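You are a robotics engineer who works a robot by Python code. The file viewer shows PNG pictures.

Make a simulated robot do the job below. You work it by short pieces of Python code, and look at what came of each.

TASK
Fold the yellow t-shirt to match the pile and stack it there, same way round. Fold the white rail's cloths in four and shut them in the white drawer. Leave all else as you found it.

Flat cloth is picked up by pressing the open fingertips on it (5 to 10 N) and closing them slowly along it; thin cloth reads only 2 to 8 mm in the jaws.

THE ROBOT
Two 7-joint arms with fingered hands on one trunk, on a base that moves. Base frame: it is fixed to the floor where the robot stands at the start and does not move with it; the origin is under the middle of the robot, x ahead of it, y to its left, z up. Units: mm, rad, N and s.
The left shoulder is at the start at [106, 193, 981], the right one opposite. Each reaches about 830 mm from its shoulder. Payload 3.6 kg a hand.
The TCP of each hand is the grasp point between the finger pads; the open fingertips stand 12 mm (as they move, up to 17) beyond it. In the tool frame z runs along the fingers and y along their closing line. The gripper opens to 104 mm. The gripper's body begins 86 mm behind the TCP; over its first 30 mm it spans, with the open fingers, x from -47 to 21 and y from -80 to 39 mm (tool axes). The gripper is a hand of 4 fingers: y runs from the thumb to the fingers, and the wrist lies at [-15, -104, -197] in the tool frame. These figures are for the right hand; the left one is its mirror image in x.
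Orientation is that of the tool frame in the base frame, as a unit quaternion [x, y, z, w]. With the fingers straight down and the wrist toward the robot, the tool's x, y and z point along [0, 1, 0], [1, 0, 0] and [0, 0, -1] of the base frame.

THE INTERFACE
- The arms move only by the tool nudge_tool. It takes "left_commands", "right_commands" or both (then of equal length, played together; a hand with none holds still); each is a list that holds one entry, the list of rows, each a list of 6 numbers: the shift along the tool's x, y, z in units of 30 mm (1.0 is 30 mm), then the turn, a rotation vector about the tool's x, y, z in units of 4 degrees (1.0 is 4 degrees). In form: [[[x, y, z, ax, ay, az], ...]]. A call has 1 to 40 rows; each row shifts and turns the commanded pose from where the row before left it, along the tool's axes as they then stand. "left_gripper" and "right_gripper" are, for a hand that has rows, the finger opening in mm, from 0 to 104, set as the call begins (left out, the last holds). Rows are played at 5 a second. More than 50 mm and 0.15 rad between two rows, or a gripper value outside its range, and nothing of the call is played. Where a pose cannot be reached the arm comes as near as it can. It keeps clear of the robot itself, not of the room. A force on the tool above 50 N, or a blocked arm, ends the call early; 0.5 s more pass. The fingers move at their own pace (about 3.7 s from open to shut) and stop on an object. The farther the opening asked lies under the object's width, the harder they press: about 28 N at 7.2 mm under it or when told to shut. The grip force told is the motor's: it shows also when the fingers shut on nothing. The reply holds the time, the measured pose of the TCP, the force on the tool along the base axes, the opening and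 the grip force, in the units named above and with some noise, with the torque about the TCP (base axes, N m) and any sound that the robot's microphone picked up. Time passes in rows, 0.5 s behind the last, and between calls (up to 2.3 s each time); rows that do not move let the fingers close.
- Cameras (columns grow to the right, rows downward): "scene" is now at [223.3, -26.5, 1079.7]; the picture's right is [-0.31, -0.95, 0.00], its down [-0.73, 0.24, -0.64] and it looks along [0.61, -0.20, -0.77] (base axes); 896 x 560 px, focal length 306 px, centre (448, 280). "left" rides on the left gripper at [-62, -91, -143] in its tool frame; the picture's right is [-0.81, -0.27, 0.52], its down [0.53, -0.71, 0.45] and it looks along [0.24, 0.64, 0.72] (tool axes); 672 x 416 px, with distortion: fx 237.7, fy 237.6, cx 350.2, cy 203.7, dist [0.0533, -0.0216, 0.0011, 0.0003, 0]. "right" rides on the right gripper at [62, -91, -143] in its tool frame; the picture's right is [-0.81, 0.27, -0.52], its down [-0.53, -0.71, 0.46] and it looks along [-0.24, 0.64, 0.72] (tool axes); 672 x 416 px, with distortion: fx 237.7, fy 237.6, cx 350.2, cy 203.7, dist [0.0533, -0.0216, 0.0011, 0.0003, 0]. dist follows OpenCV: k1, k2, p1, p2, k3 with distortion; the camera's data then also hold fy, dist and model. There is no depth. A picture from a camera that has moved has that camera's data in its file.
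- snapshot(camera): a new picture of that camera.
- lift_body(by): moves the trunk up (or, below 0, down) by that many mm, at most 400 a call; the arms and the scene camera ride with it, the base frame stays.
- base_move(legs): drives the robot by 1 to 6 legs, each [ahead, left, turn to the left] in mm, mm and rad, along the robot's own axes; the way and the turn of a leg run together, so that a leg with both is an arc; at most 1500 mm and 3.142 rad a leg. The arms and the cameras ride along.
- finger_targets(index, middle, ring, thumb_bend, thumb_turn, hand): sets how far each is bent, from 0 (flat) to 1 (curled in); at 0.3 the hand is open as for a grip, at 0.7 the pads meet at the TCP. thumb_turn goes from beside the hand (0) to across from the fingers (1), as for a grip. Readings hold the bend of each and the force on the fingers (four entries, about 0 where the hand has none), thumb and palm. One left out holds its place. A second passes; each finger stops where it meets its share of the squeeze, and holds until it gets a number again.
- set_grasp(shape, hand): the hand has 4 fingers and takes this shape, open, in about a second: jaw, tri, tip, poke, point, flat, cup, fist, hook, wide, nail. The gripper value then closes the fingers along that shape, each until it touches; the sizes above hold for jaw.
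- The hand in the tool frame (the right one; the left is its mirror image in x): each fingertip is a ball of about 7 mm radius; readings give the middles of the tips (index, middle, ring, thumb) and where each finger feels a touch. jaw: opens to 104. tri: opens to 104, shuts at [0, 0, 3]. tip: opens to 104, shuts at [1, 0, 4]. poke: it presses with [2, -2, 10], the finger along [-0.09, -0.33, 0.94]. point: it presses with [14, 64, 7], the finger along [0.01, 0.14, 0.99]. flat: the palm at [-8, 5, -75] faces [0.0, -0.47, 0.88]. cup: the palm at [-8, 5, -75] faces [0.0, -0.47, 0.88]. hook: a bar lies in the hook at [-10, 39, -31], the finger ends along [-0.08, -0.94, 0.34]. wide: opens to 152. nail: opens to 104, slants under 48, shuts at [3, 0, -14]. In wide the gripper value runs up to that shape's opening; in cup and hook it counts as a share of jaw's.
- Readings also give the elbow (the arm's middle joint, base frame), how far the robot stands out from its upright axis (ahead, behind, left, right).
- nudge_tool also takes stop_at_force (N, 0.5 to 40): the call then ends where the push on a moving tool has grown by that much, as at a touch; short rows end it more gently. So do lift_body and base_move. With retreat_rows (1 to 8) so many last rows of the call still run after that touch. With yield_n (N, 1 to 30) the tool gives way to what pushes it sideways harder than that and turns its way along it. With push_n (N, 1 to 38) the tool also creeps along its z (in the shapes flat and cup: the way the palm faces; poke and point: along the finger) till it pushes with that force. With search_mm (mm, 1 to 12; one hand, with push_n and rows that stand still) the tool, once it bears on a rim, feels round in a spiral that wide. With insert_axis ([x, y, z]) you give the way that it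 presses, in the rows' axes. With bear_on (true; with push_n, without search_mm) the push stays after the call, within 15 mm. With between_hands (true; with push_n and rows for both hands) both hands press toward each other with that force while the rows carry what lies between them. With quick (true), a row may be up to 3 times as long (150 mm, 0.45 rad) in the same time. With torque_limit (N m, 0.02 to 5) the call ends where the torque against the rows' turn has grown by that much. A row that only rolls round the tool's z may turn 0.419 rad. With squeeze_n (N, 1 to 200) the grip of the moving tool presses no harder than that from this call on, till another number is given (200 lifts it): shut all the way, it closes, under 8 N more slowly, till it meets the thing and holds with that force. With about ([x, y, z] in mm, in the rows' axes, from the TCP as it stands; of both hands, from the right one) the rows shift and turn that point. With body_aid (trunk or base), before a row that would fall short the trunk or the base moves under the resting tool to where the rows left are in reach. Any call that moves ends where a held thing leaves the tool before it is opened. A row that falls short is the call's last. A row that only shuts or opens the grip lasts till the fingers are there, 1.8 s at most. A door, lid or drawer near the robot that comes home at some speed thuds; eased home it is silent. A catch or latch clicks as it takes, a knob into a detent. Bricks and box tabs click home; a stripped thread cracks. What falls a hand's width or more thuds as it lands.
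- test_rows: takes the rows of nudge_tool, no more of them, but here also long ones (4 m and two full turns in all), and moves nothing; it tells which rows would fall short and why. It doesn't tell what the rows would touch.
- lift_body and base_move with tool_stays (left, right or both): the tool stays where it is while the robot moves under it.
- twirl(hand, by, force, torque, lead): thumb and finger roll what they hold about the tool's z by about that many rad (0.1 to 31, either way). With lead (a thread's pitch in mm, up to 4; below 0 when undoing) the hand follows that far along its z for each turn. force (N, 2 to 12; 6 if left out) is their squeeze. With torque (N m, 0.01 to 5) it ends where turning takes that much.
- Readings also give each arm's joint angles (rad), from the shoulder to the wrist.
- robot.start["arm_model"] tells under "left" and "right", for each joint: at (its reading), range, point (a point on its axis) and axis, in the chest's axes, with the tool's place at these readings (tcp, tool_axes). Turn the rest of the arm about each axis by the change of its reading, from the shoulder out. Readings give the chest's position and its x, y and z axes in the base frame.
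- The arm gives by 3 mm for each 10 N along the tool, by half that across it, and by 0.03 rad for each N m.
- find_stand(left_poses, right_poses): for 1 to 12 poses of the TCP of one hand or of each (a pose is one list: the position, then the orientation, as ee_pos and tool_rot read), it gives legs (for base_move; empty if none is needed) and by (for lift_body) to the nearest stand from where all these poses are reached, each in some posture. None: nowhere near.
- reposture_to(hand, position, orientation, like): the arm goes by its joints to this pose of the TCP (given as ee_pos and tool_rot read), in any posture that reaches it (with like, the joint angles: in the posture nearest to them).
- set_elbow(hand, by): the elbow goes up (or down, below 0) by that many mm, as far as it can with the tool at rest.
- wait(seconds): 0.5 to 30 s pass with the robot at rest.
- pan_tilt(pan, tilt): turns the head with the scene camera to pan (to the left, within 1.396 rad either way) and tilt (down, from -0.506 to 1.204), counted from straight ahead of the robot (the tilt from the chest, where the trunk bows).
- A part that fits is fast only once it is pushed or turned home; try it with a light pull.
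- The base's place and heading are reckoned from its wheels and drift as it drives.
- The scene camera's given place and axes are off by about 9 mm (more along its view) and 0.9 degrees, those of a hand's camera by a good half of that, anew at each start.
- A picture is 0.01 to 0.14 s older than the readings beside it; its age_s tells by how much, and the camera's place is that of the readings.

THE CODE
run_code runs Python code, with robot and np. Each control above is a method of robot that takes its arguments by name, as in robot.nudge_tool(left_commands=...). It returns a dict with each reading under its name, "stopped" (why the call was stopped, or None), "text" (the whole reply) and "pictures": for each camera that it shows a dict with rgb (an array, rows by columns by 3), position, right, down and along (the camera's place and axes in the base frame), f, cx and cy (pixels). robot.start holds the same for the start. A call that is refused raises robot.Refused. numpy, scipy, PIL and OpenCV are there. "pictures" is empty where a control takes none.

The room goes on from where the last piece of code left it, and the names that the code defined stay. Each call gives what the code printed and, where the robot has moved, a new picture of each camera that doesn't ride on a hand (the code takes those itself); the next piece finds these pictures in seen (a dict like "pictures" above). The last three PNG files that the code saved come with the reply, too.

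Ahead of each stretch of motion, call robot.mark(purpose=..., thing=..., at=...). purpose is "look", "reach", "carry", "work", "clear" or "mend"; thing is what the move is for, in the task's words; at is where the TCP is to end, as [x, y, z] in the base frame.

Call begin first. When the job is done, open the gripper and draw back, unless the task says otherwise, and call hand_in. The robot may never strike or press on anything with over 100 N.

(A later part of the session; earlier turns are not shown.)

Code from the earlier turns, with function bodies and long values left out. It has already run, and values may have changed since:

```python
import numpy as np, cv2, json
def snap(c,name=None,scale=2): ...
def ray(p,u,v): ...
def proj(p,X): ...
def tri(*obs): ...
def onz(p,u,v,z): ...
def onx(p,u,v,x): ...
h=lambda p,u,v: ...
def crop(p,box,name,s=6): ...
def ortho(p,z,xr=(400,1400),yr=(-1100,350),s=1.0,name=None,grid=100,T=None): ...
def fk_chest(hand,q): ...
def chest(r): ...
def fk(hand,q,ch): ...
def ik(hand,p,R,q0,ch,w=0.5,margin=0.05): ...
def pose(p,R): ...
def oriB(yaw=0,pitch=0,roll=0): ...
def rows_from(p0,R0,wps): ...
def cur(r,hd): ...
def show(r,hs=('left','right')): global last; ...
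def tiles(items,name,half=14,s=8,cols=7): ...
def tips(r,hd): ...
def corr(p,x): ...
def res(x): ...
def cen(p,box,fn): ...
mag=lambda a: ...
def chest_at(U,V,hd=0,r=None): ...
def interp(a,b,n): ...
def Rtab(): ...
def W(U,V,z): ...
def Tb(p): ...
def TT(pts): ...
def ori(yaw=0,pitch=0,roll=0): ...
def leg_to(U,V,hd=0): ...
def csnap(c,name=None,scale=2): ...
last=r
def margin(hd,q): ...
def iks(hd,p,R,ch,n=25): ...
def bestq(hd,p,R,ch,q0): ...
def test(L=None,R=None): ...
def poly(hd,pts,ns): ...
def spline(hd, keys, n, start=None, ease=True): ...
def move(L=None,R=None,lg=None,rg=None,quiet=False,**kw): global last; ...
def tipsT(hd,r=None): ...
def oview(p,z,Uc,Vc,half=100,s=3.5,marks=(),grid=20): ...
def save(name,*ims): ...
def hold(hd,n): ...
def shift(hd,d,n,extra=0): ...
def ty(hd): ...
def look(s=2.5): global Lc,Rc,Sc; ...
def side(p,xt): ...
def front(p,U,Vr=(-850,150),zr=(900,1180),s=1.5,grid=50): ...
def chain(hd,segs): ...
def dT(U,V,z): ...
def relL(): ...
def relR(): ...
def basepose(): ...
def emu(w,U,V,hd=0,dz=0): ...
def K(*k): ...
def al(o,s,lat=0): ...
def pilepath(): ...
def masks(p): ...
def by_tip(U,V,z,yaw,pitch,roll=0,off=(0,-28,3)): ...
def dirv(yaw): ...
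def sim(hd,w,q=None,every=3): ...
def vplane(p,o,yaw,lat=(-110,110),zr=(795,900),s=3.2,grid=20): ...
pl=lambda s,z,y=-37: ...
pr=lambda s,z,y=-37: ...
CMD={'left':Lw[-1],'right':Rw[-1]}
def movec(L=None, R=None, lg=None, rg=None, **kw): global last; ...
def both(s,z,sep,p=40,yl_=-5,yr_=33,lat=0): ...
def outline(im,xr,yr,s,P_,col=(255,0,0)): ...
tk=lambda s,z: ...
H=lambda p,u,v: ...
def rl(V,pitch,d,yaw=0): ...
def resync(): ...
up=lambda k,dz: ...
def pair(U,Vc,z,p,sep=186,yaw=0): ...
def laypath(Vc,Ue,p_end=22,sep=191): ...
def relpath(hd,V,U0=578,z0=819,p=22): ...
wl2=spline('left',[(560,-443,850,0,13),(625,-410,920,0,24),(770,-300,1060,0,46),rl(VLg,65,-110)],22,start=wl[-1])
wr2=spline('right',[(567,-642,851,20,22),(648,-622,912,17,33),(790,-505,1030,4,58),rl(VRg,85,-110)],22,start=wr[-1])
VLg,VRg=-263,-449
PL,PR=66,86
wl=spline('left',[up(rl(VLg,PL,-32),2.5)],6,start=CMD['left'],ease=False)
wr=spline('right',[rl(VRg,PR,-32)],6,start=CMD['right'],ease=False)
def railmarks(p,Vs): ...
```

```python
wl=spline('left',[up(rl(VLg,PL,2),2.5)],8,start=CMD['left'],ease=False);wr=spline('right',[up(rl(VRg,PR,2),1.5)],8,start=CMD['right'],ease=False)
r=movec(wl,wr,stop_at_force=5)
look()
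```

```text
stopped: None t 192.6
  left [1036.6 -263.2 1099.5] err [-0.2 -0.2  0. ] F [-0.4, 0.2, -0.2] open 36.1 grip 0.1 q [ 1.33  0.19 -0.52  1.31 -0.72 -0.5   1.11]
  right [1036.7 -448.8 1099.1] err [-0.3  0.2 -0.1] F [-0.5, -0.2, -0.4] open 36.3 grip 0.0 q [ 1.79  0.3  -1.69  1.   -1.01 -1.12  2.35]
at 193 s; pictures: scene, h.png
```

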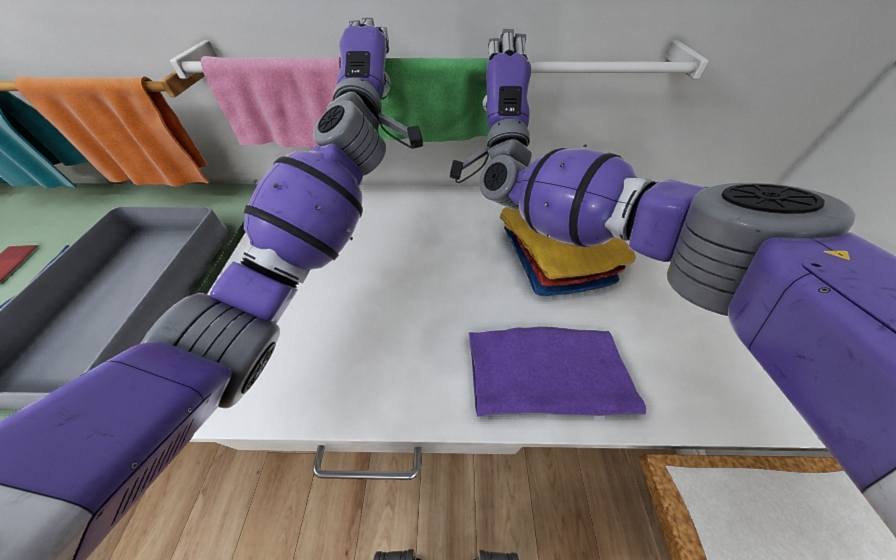

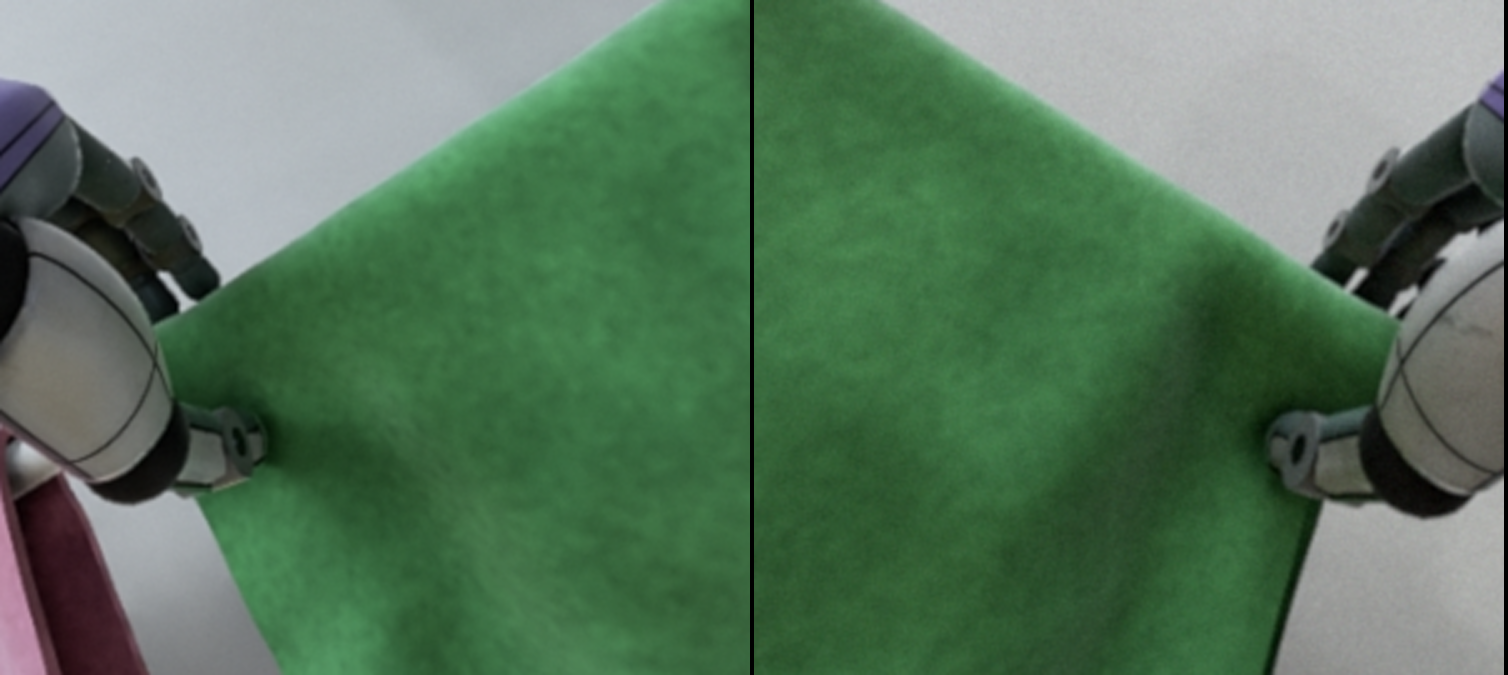

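```python
r=movec([CMD['left']]*6,[CMD['right']]*6,0,0,squeeze_n=8)
print(r['left_finger forces'],r['right_finger forces'])
look()
```

```text
stopped: None t 195.8
  left [1036.5 -263.1 1101.8] err [-0.3 -0.1  2.3] F [1.4, 1.0, 4.1] open 6.2 grip 8.0 q [ 1.33  0.19 -0.52  1.31 -0.72 -0.5   1.11]
  right [1036.9 -449.3 1101.8] err [-0.1 -0.3  2.6] F [1.2, 0.0, 4.1] open 8.5 grip 7.8 q [ 1.8   0.3  -1.69  1.   -1.01 -1.12  2.35]
[0.1, 0.1, 2.6, 0.0, 0.0, 0.1] [0.1, 0.0, 0.7, 0.0, 0.0, 0.0]
at 196 s; pictures: scene, h.png
```

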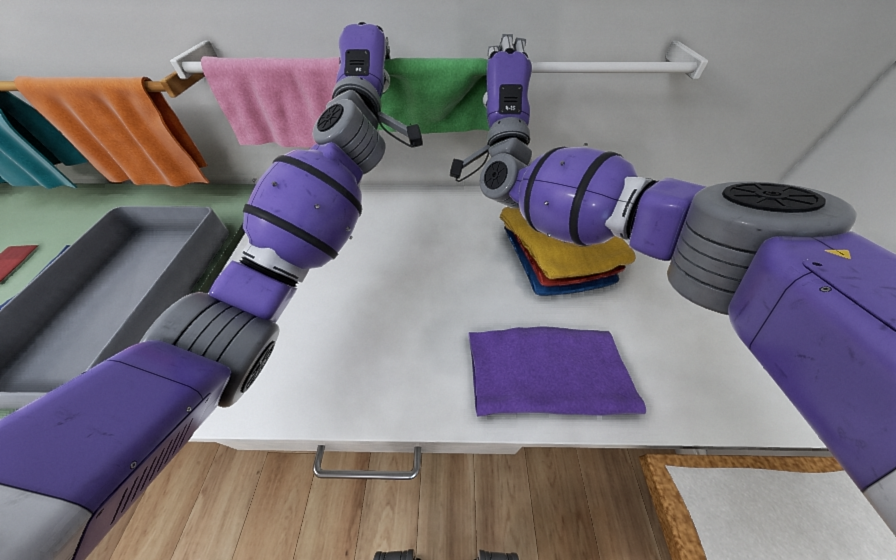

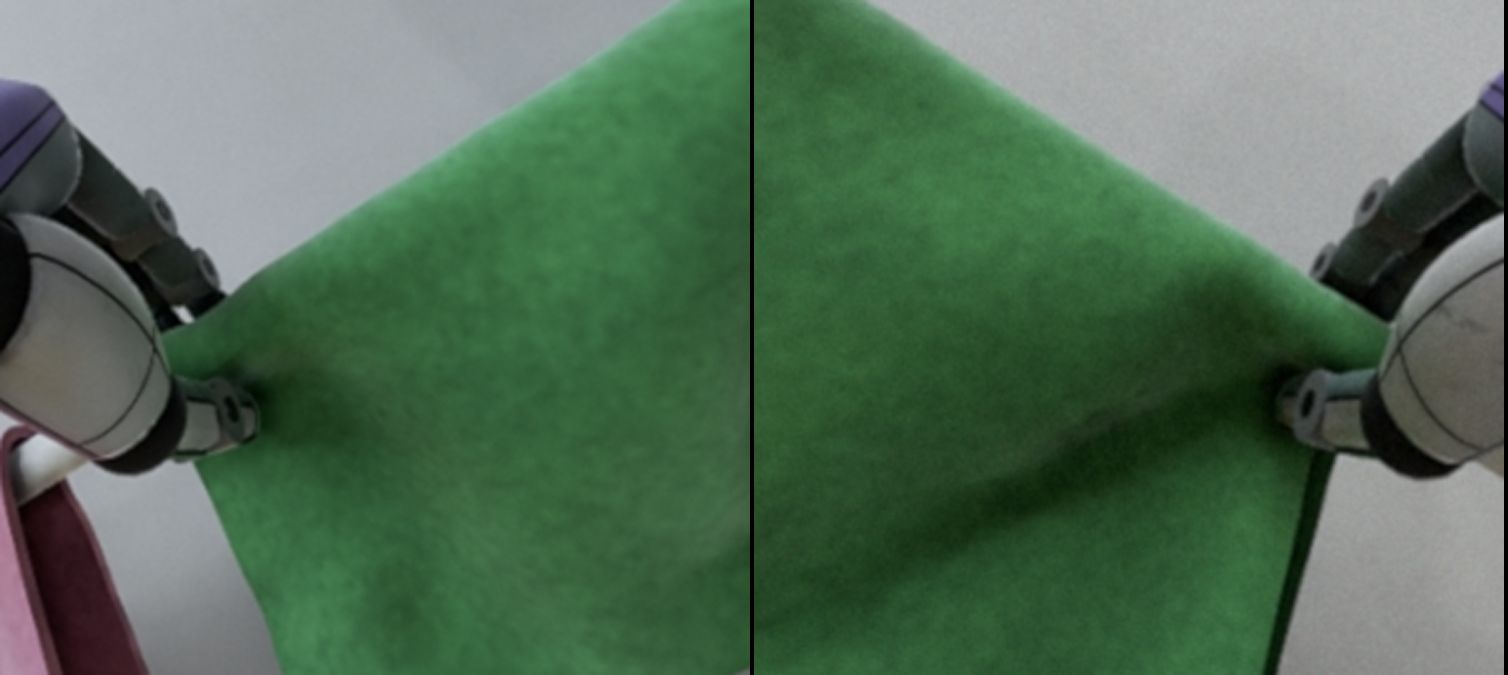

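```python
robot.mark(purpose='work',thing='green cloth',at=W(*rl(VRg,PR,-24)[:3]).tolist())
wl=spline('left',[up(rl(VLg,PL,-4),4.5),up(rl(VLg,PL,-24),4.5)],20,start=CMD['left'],ease=False);wr=spline('right',[up(rl(VRg,PR,-4),3.5),up(rl(VRg,PR,-24),3.5)],20,start=CMD['right'],ease=False)
r=movec(wl,wr,0,0,squeeze_n=9)
print(r['left_finger forces'],r['right_finger forces'])
look()
```

```text
stopped: None t 200.3
  left [1012.7 -263.8 1112.1] err [-0.4 -0.8  0. ] F [0.2, 0.3, -0.2] open 5.1 grip 8.5 q [ 1.3   0.24 -0.54  1.46 -0.62 -0.59  1.03]
  right [1010.5 -448.9 1103.4] err [-0.6  0.1  0.4] F [-0.5, 0.0, -0.2] open 6.9 grip 8.9 q [ 1.8   0.38 -1.7   1.2  -0.96 -1.19  2.25]
[0.1, 0.1, 0.1, 0.0, 0.0, 0.0] [0.0, 0.1, 0.0, 0.1, 0.1, 0.0]
at 201 s; pictures: scene, h.png
```

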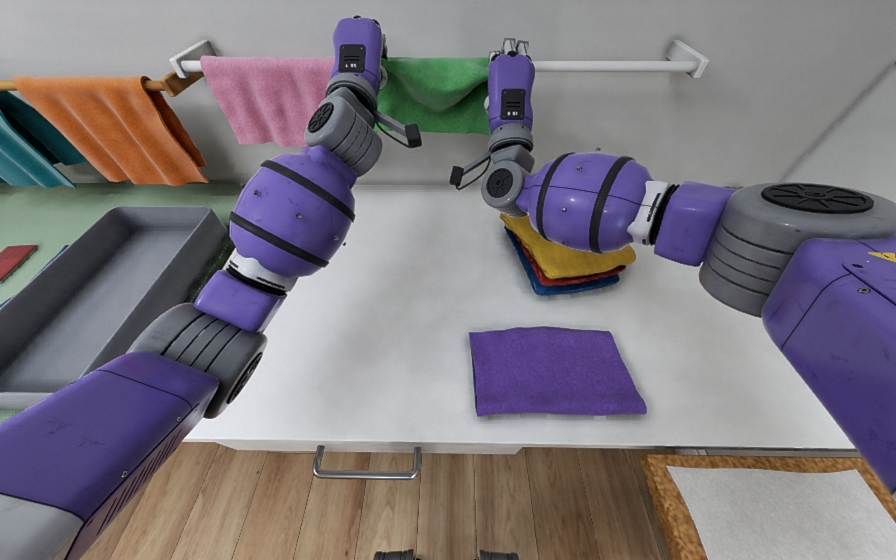

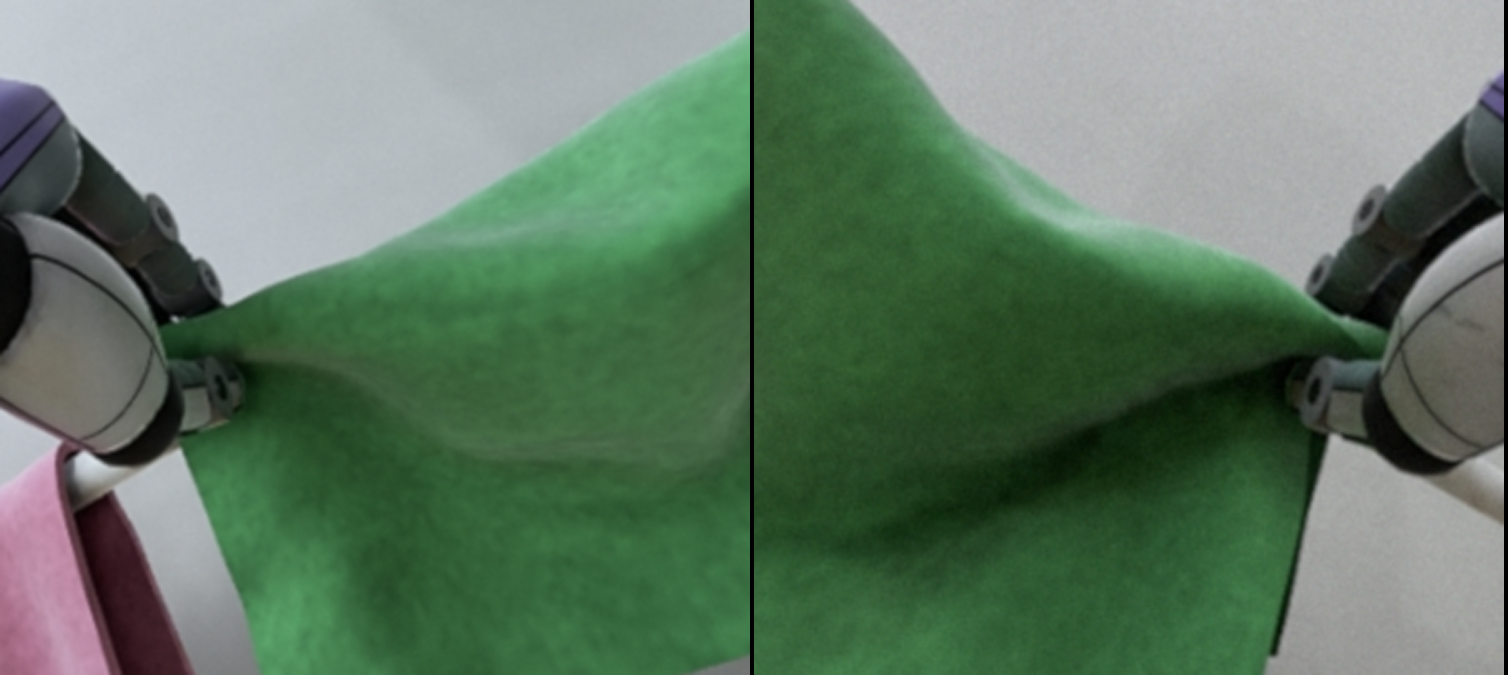

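```python
Vc=-281
keys=[pair(955,-352,1178,58,188),pair(895,-340,1170,48,190)]+laypath(Vc,585)
keys[0]=(keys[0][0],keys[0][1][:4]+(68,))
sl=(CMD['left'][0]+[0,0,60],CMD['left'][1]);sr=(CMD['right'][0]+[0,0,60],CMD['right'][1])
wl=spline('left',[k[0] for k in keys],36,start=sl);wr=spline('right',[k[1] for k in keys],36,start=sr)
dn=lambda w,dz:[(p-np.array([0,0,dz]),R) for p,R in w]
print(test(dn(wl,60),dn(wr,60)))
o=sim('left',dn(wl,60));o2=sim('right',dn(wr,60))
for x,y in zip(o[::4],o2[::4]): print(x[0].round(),x[3].round(2),y[0].round(),y[3].round(2))
print(last['chest position'],last['chest axes'])
```

```text
every row is in reach
left min z elbow/forearm/wrist [937, 922, 903] max err 0.0 end q [-0.08  0.76 -0.48  2.34 -0.67 -0.87  1.23] end elbow [213.5  29.2 963. ]
right min z elbow/forearm/wrist [965, 929, 903] max err 0.0 end q [ 1.33  0.36 -2.08  2.15 -0.36 -1.9   1.95] end elbow [ 529.6 -649.7  965.1]
[ 555. -112.  984.] [ 1.29  0.26 -0.56  1.52 -0.55 -0.64  0.99] [ 602. -663. 1103.] [ 1.82  0.41 -1.69  1.29 -0.91 -1.18  2.18]
[545. -82. 984.] [ 1.27  0.37 -0.59  1.77 -0.31 -0.9   0.85] [ 591. -701. 1128.] [ 1.89  0.55 -1.66  1.63 -0.58 -1.18  1.9 ]
[534. -53. 987.] [ 1.25  0.46 -0.57  2.03 -0.08 -1.21  0.74] [ 584. -720. 1157.] [ 1.99  0.62 -1.62  1.89 -0.15 -1.27  1.65]
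[484. -15. 966.] [ 1.06  0.59 -0.51  2.27 -0.06 -1.27  0.78] [ 584. -721. 1164.] [ 2.01  0.62 -1.6   2.08  0.06 -1.46  1.59]
[402.  25. 952.] [ 0.73  0.75 -0.44  2.42 -0.15 -1.17  0.9 ] [ 595. -692. 1126.] [ 1.89  0.51 -1.69  2.22 -0.06 -1.71  1.67]
[344.  32. 943.] [ 0.48  0.77 -0.44  2.41 -0.31 -1.04  1.  ] [ 592. -672. 1079.] [ 1.74  0.44 -1.82  2.23 -0.19 -1.81  1.75]
[301.  26. 938.] [ 0.3   0.75 -0.46  2.34 -0.45 -0.94  1.08] [ 576. -666. 1038.] [ 1.6   0.42 -1.92  2.15 -0.28 -1.78  1.84]
[258.  27. 945.] [ 0.12  0.75 -0.46  2.34 -0.56 -0.9   1.15] [ 558. -659. 1003.] [ 1.48  0.39 -2.    2.15 -0.33 -1.84  1.89]
[228.  29. 956.] [-0.01  0.76 -0.47  2.34 -0.63 -0.88  1.2 ] [ 540. -653.  978.] [ 1.38  0.37 -2.05  2.15 -0.35 -1.88  1.93]
[354.4, -315.6, 1184.5] [[0.8751, 0.1417, -0.4627], [-0.1599, 0.9871, 0.0], [0.4568, 0.074, 0.8865]]
at 202 s; pictures: scene
```

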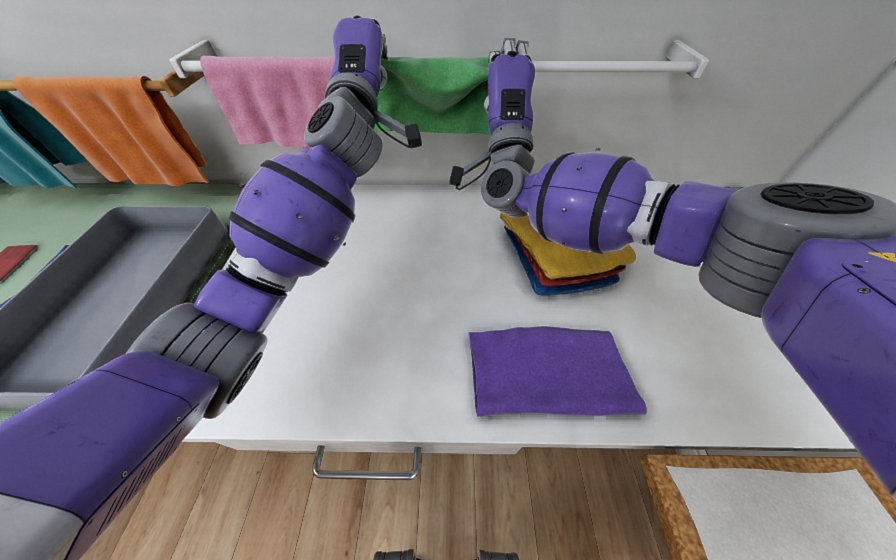

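```python
robot.mark(purpose='carry',thing='green cloth',at=W(585,Vc-95,819).tolist())
r=robot.lift_body(by=60);last=r;print(r['stopped']);show(r);resync()
if r['stopped'] is None:
    wl=spline('left',[k[0] for k in keys[:2]],11,start=CMD['left']);wr=spline('right',[k[1] for k in keys[:2]],11,start=CMD['right'])
    r=movec(wl,wr,0,0,squeeze_n=16)
look()
save('l',cv2.resize(Lc['rgb'],None,fx=1.2,fy=1.2),cv2.resize(Rc['rgb'],None,fx=1.2,fy=1.2))
```

```text
None
stopped: None t 203.0
left T [1013.5 -263.4 1170. ] F [-0.1, 0.3, 0.3] open 4.6 grip 9.5 ff [0.1, 0.1, 0.0, 0.0, 0.0, 0.0] elbow [ 531.  -201.4 1036. ] q [1.114, -0.059, -0.147, 1.34, -0.503, -0.34, 0.496]
right T [1011.7 -449.4 1160.8] F [-0.2, 0.1, 0.0] open 6.9 grip 8.5 ff [0.0, 0.0, 0.0, 0.0, 0.0, 0.0] elbow [ 560.2 -614.9 1084. ] q [1.342, 0.241, -1.007, 1.04, -1.52, -0.81, 2.21]
   trunk travel left (down, up): [-469.0, 67.0]
   robot x, y, heading: [303.5, -321.0, 0.162]
   stands out: [780.0, 260.0, 260.0, 320.0]
   chest position: [334.7, -318.9, 1249.8]
   chest axes: [[0.9242, 0.1496, -0.3513], [-0.1598, 0.9871, 0.0], [0.3468, 0.0561, 0.9363]]
   head pan, tilt: [0.0, 0.902]
stopped: None t 205.9
  left [ 894.5 -245.4 1171.4] err [-0.5 -0.4  1.4] F [0.0, 0.3, -0.2] open 1.4 grip 15.9 q [ 1.05  0.28 -0.4   1.95 -0.11 -1.14  0.52]
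  right [ 893.3 -434.2 1172.2] err [-1.7  0.8  2.2] F [-0.1, 0.1, -0.5] open 3.2 grip 16.2 q [ 1.34  0.42 -0.87  1.89 -0.14 -1.25  0.98]
at 206 s; pictures: scene, h.png, l.png
```

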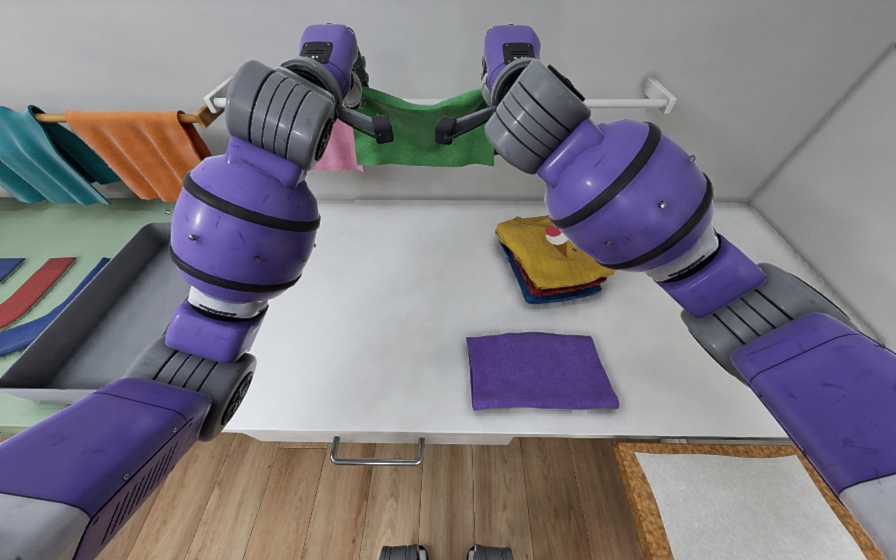

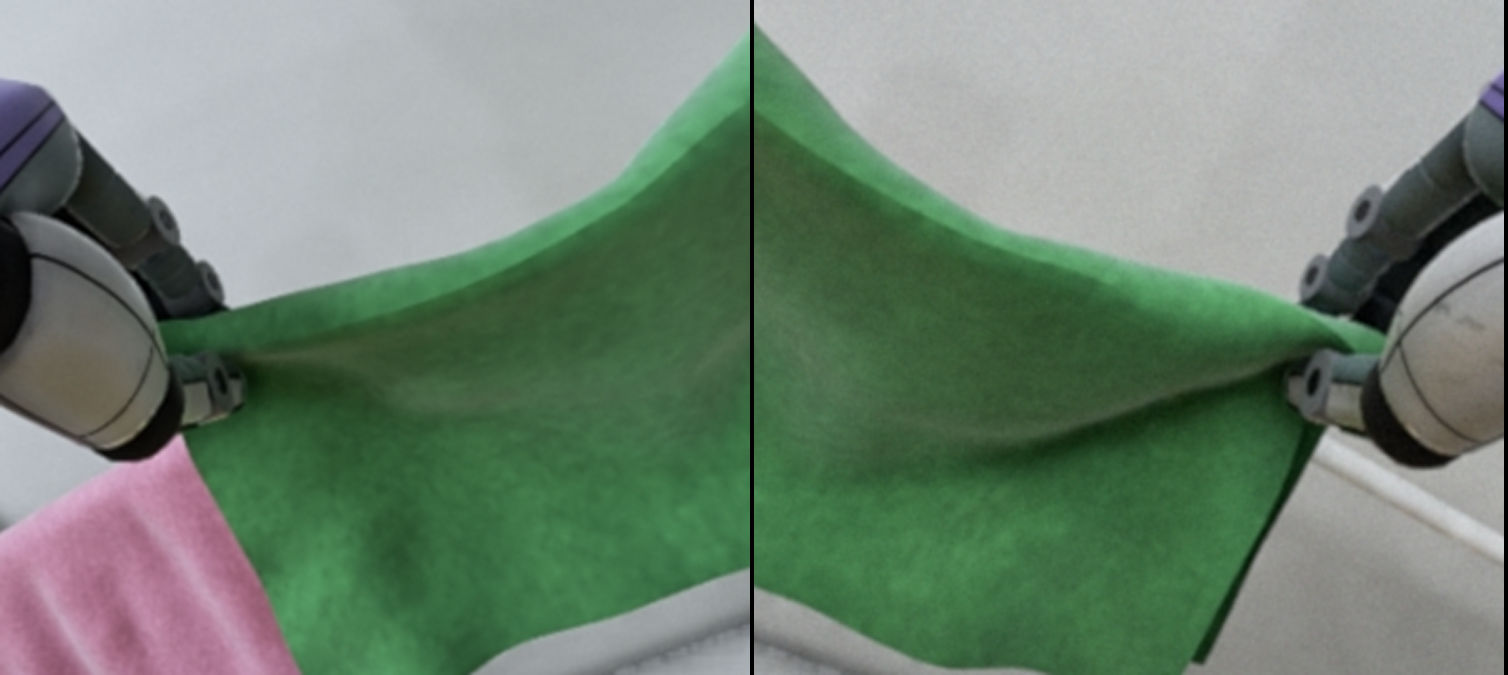

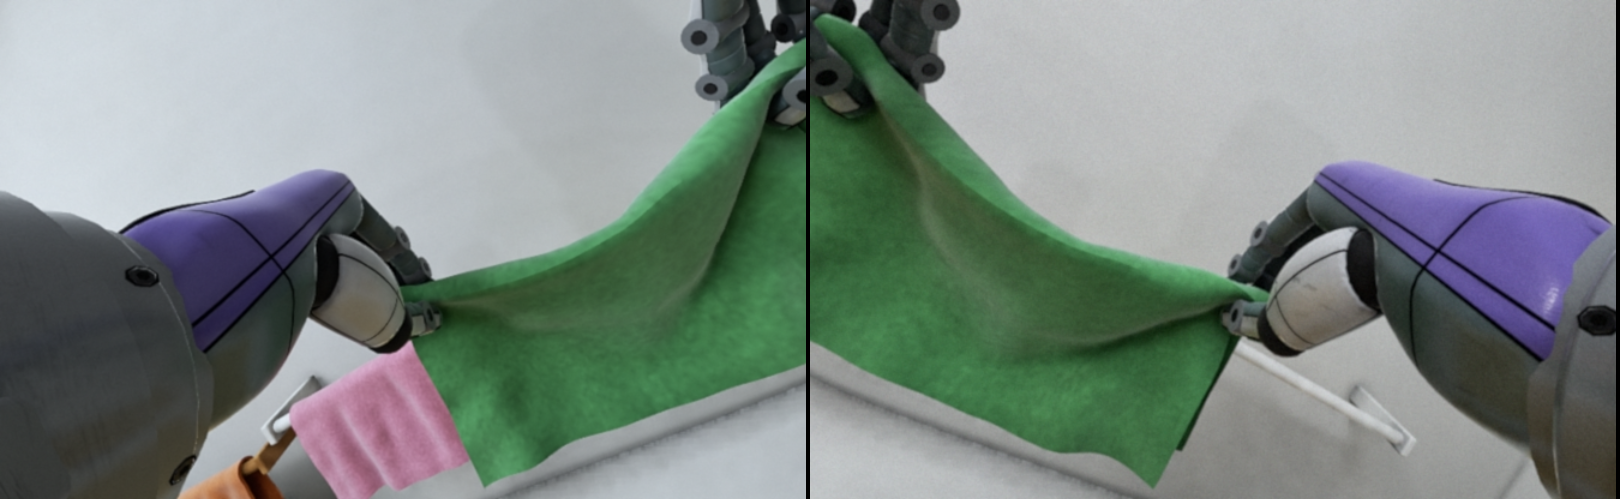

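```python
save('f',front(Sc,895,Vr=(-500,-180),zr=(1000,1220),s=2.3,grid=20),front(Rc,895,Vr=(-500,-180),zr=(1000,1220),s=2.3,grid=20))
save('g',crop(Sc,(330,60,520,190),None,5) if False else cv2.resize(Sc['rgb'][60:190,330:520],None,fx=5,fy=5,interpolation=cv2.INTER_CUBIC))
```

```text
at 206 s; pictures: f.png, g.png
```

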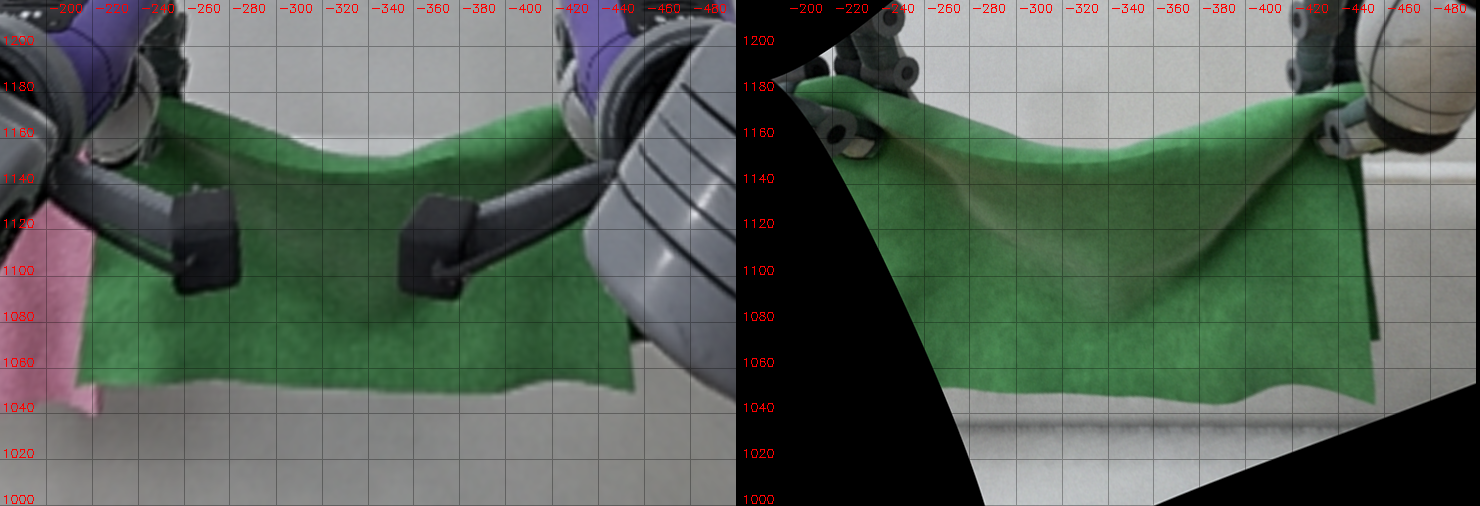

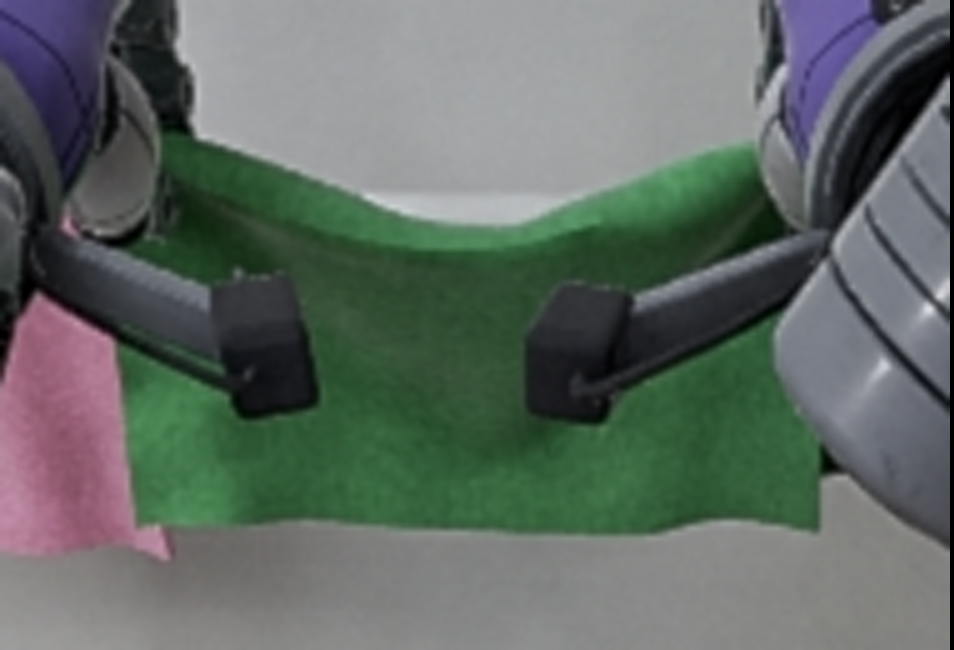

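```python
kk=laypath(Vc,585,sep=197)
wl=spline('left',[k[0] for k in kk],28,start=CMD['left']);wr=spline('right',[k[1] for k in kk],28,start=CMD['right'])
o=sim('left',wl);o2=sim('right',wr)
r=movec(wl,wr,0,0)
look()
save('p',oview(Sc,803,620,-290,half=170,s=2.6))
```

```text
left min z elbow/forearm/wrist [960, 958, 963] max err 0.0 end q [-0.28  0.43 -0.21  2.29 -0.41 -0.67  0.74] end elbow [150.7 -52.1 994.8]
right min z elbow/forearm/wrist [959, 941, 963] max err 0.0 end q [ 0.57  0.47 -1.37  2.11 -0.72 -1.5   1.4 ] end elbow [ 361.3 -679.1  958.8]
stopped: None t 212.4
  left [ 583.9 -184.   821.1] err [-1.1 -1.5  2.1] F [0.1, 0.5, -0.1] open 1.2 grip 16.3 q [-0.27  0.44 -0.22  2.3  -0.42 -0.69  0.76]
  right [ 584.  -379.6  821.8] err [-1.  -0.1  2.8] F [-0.2, 0.0, 0.8] open 1.4 grip 15.9 q [ 0.56  0.47 -1.37  2.12 -0.72 -1.5   1.38]
at 212 s; pictures: scene, h.png, p.png
```

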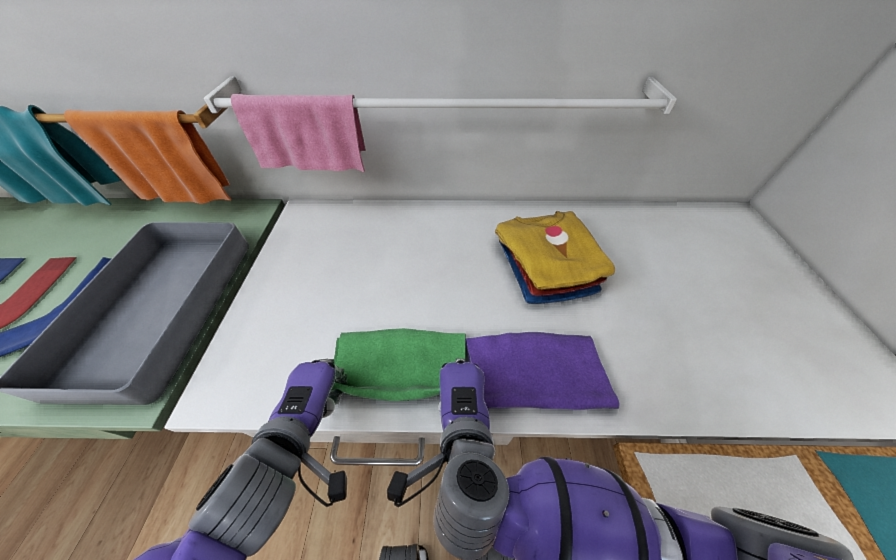

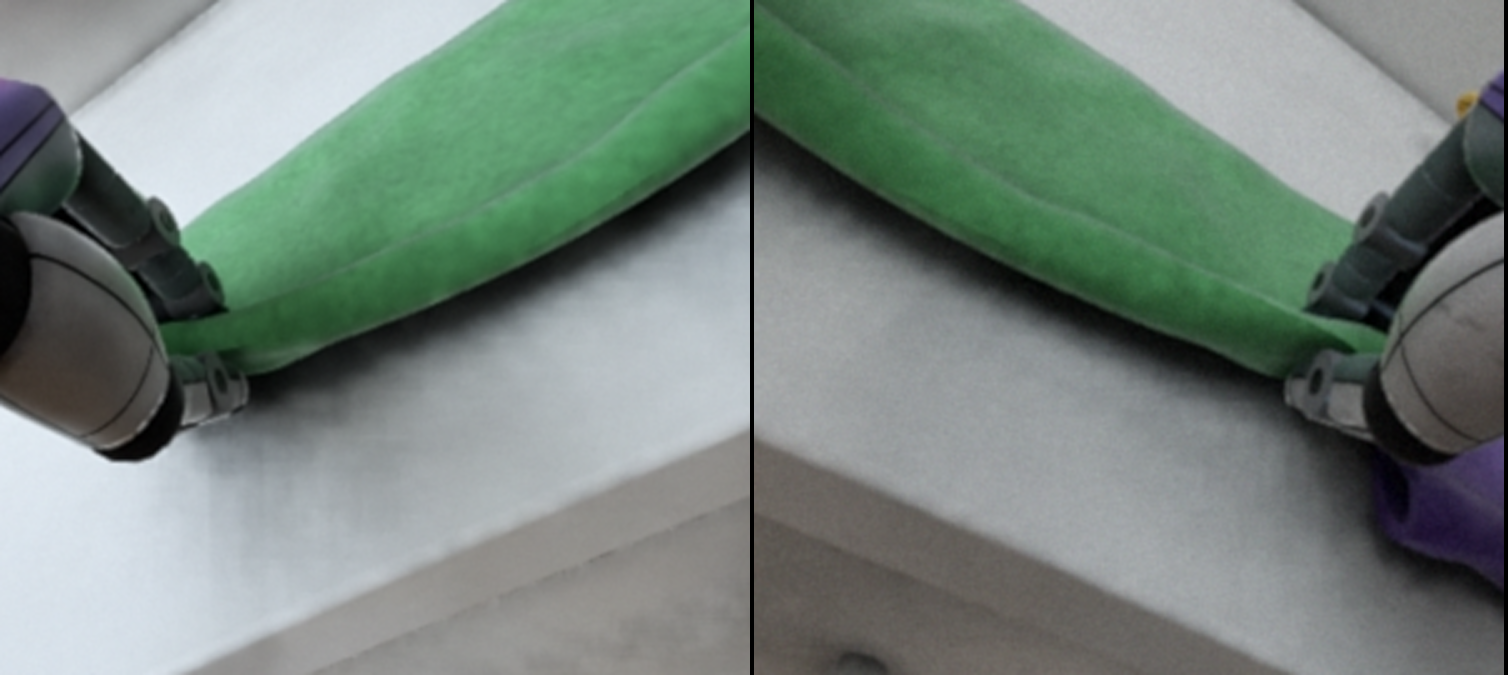

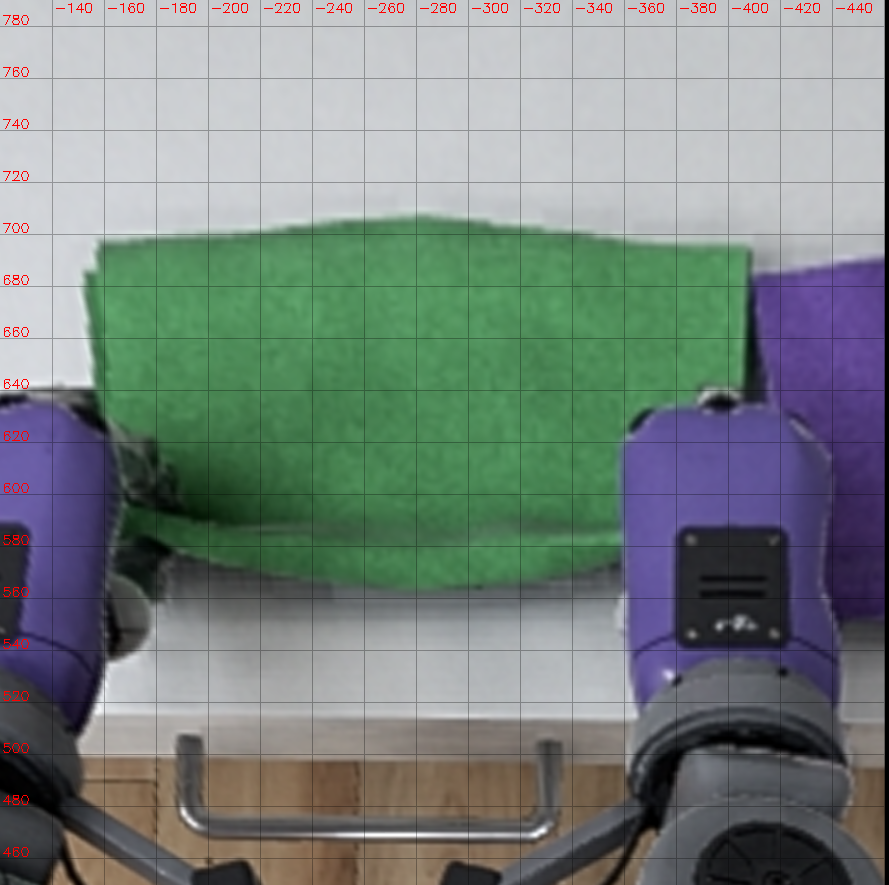

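```python
VL_,VR_=Vc+98.5,Vc-98.5
wl=spline('left',[(567,VL_,820,0,13)],9,start=CMD['left'],ease=False);wr=spline('right',[(567,VR_,820,0,13)],9,start=CMD['right'],ease=False)
PL,PR=54,62
wl2=spline('left',[(566,VL_,850,0,14),(630,VL_-15,925,0,24),(780,-245,1065,0,42),rl(-274,PL,-120)],22,start=wl[-1])
wr2=spline('right',[(566,VR_,850,0,14),(630,VR_-15,925,0,26),(780,-435,1060,0,48),rl(-461,PR,-120)],22,start=wr[-1])
t=test(wl+wl2,wr+wr2);print(t);o=sim('left',wl+wl2);o=sim('right',wr+wr2)
if t.startswith('every'):
    robot.mark(purpose='clear',thing='green cloth',at=W(567,VR_,820).tolist())
    r=movec(wl,wr,46,46,squeeze_n=200)
    look()
```

```text
left hand would fall short: row 13 (row 13: joint 4 at its end (1 is at the shoulder); short by 6.0 mm and 0.0 rad; another posture of the arm reaches the last pose; with body_aid the robot looks for a place from which the rows are in reach)
left min z elbow/forearm/wrist [950, 967, 966] max err 3.9 end q [ 1.07  0.15 -0.4   1.75 -0.28 -0.9   0.55] end elbow [ 518.9 -142.9 1023.5]
right min z elbow/forearm/wrist [958, 942, 966] max err 0.0 end q [ 1.26  0.5  -0.94  1.75 -0.52 -0.95  1.28] end elbow [ 528.4 -691.4 1077.5]
at 212 s; pictures: scene
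```

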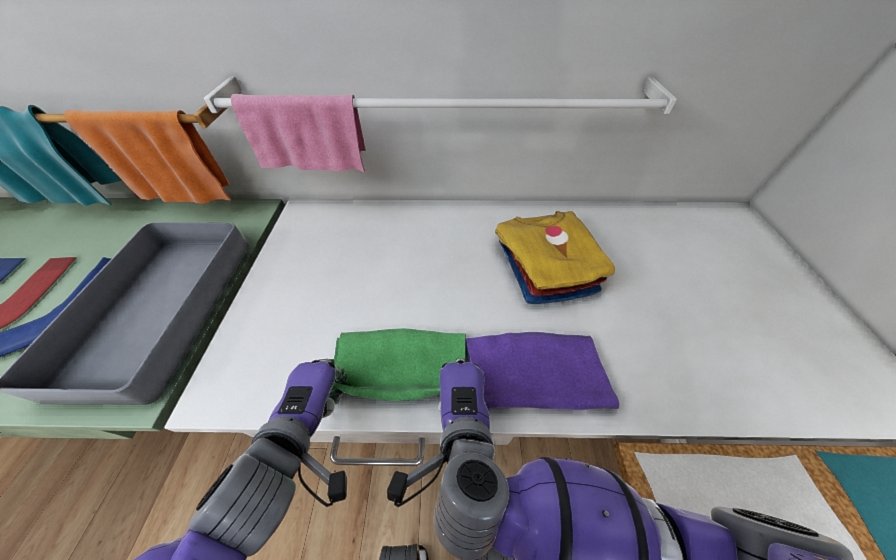

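```python
wl2=spline('left',[(567,VL_,849,0,17),(645,VL_-15,912,0,28),(790,-245,1060,0,42),rl(-274,PL,-120)],22,start=wl[-1])
wr2=spline('right',[(567,VR_,849,0,17),(645,VR_-15,912,0,28),(790,-435,1055,0,48),rl(-461,PR,-120)],22,start=wr[-1])
t=test(wl+wl2,wr+wr2);print(t)
if t.startswith('every'):
    robot.mark(purpose='clear',thing='green cloth',at=W(567,VR_,820).tolist())
    r=movec(wl,wr,46,46,squeeze_n=200)
    look()
```

```text
every row is in reach
stopped: None t 214.7
  left [ 565.4 -183.8  822.5] err [-1.6 -1.3  2.5] F [0.0, 0.6, 0.3] open 47.1 grip 0.2 q [-0.24  0.52 -0.24  2.38 -0.25 -0.92  0.7 ]
  right [ 565.4 -379.9  822.7] err [-1.6 -0.4  2.7] F [0.0, 0.2, -0.1] open 47.6 grip 0.1 q [ 0.56  0.46 -1.31  2.2  -0.54 -1.57  1.29]
at 215 s; pictures: scene, h.png
```

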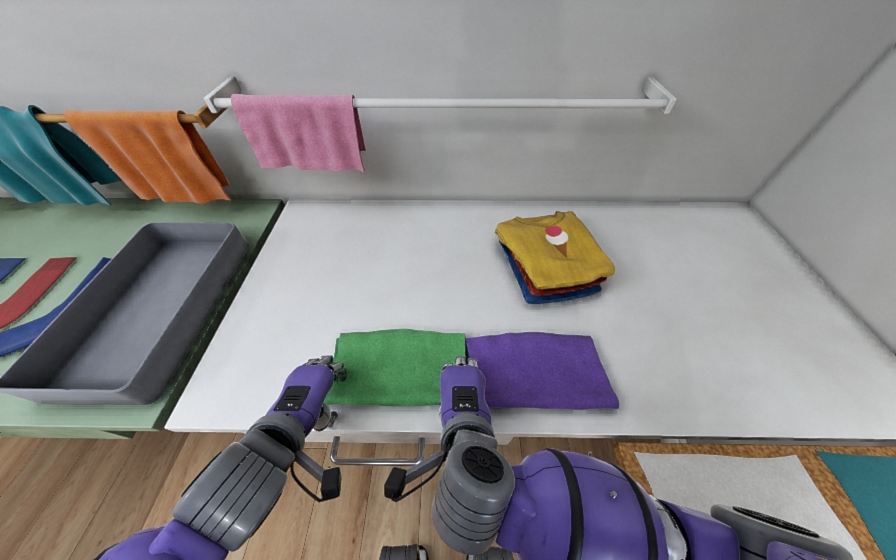

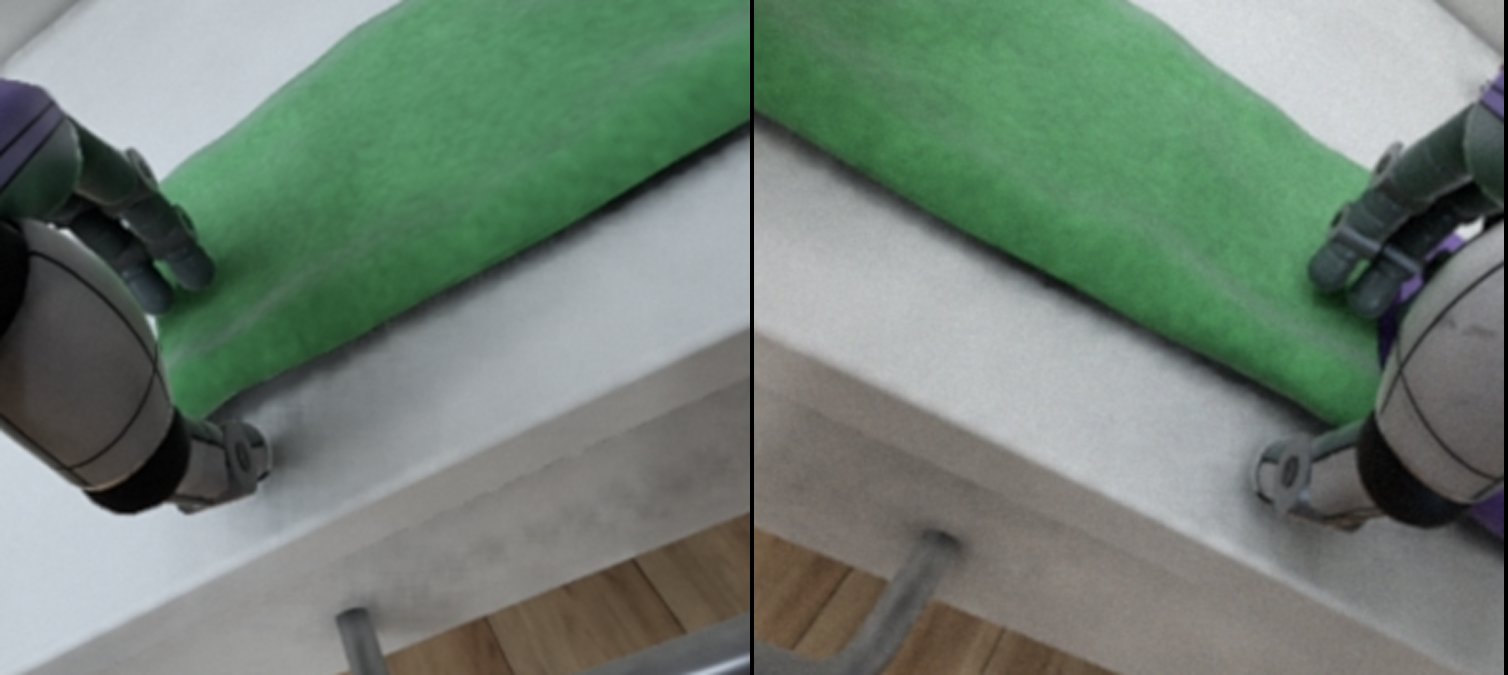

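```python
robot.mark(purpose='reach',thing='pink cloth',at=W(*rl(-162,PR,2)[:3]).tolist())
r=movec(wl2,wr2,38,38)
if r is not None and r['stopped'] is None:
    S0=csnap('scene')
    lg=leg_to(250,-67,0);print(lg)
    r=robot.base_move(legs=[lg]);last=r;show(r);resync()
look()
save('f',front(Lc,1028,Vr=(-240,120),zr=(930,1140),s=2.0,grid=20),front(Rc,1028,Vr=(-240,120),zr=(930,1140),s=2.0,grid=20))
save('p',ortho(Sc,803,xr=(440,800),yr=(-720,180),s=1.6,T=TT,grid=50))
```

```text
stopped: None t 219.7
  left [ 936.6 -274.  1170.7] err [-1.3  0.   2.4] F [-0.1, 0.5, -0.3] open 37.5 grip 0.1 q [ 1.11  0.23 -0.49  1.75 -0.27 -0.94  0.67]
  right [ 928.3 -461.  1157.3] err [-0.7  0.   3.2] F [-0.4, -0.4, 0.1] open 39.1 grip 0.0 q [ 1.26  0.5  -0.94  1.76 -0.51 -0.96  1.28]
[2.8616591628743557, 299.69844007470556, 0.005211618542340396]
stopped: None t 223.1
left T [ 940.3   29.3 1170.3] F [-0.4, 0.5, -0.1] open 37.5 grip 0.1 ff [0.0, 0.1, 0.0, 0.0, 0.0, 0.0] elbow [ 528.3  182.3 1036. ] q [1.11, 0.232, -0.492, 1.752, -0.276, -0.941, 0.667]
right T [ 931.6 -157.4 1156.9] F [-0.2, -0.2, -0.5] open 39.1 grip 0.0 ff [0.0, 0.0, 0.0, 0.1, 0.0, 0.0] elbow [ 533.2 -388.3 1079. ] q [1.264, 0.496, -0.941, 1.759, -0.51, -0.963, 1.278]
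   trunk travel left (down, up): [-469.0, 67.0]
   robot x, y, heading: [257.6, -22.8, 0.158]
   stands out: [720.0, 260.0, 320.0, 400.0]
   chest position: [287.6, -19.5, 1249.4]
   chest axes: [[0.924, 0.1501, -0.3517], [-0.1604, 0.987, -0.0002], [0.3471, 0.0566, 0.9361]]
   head pan, tilt: [0.0, 0.902]
at 223 s; pictures: scene, h.png, f.png, p.png
```

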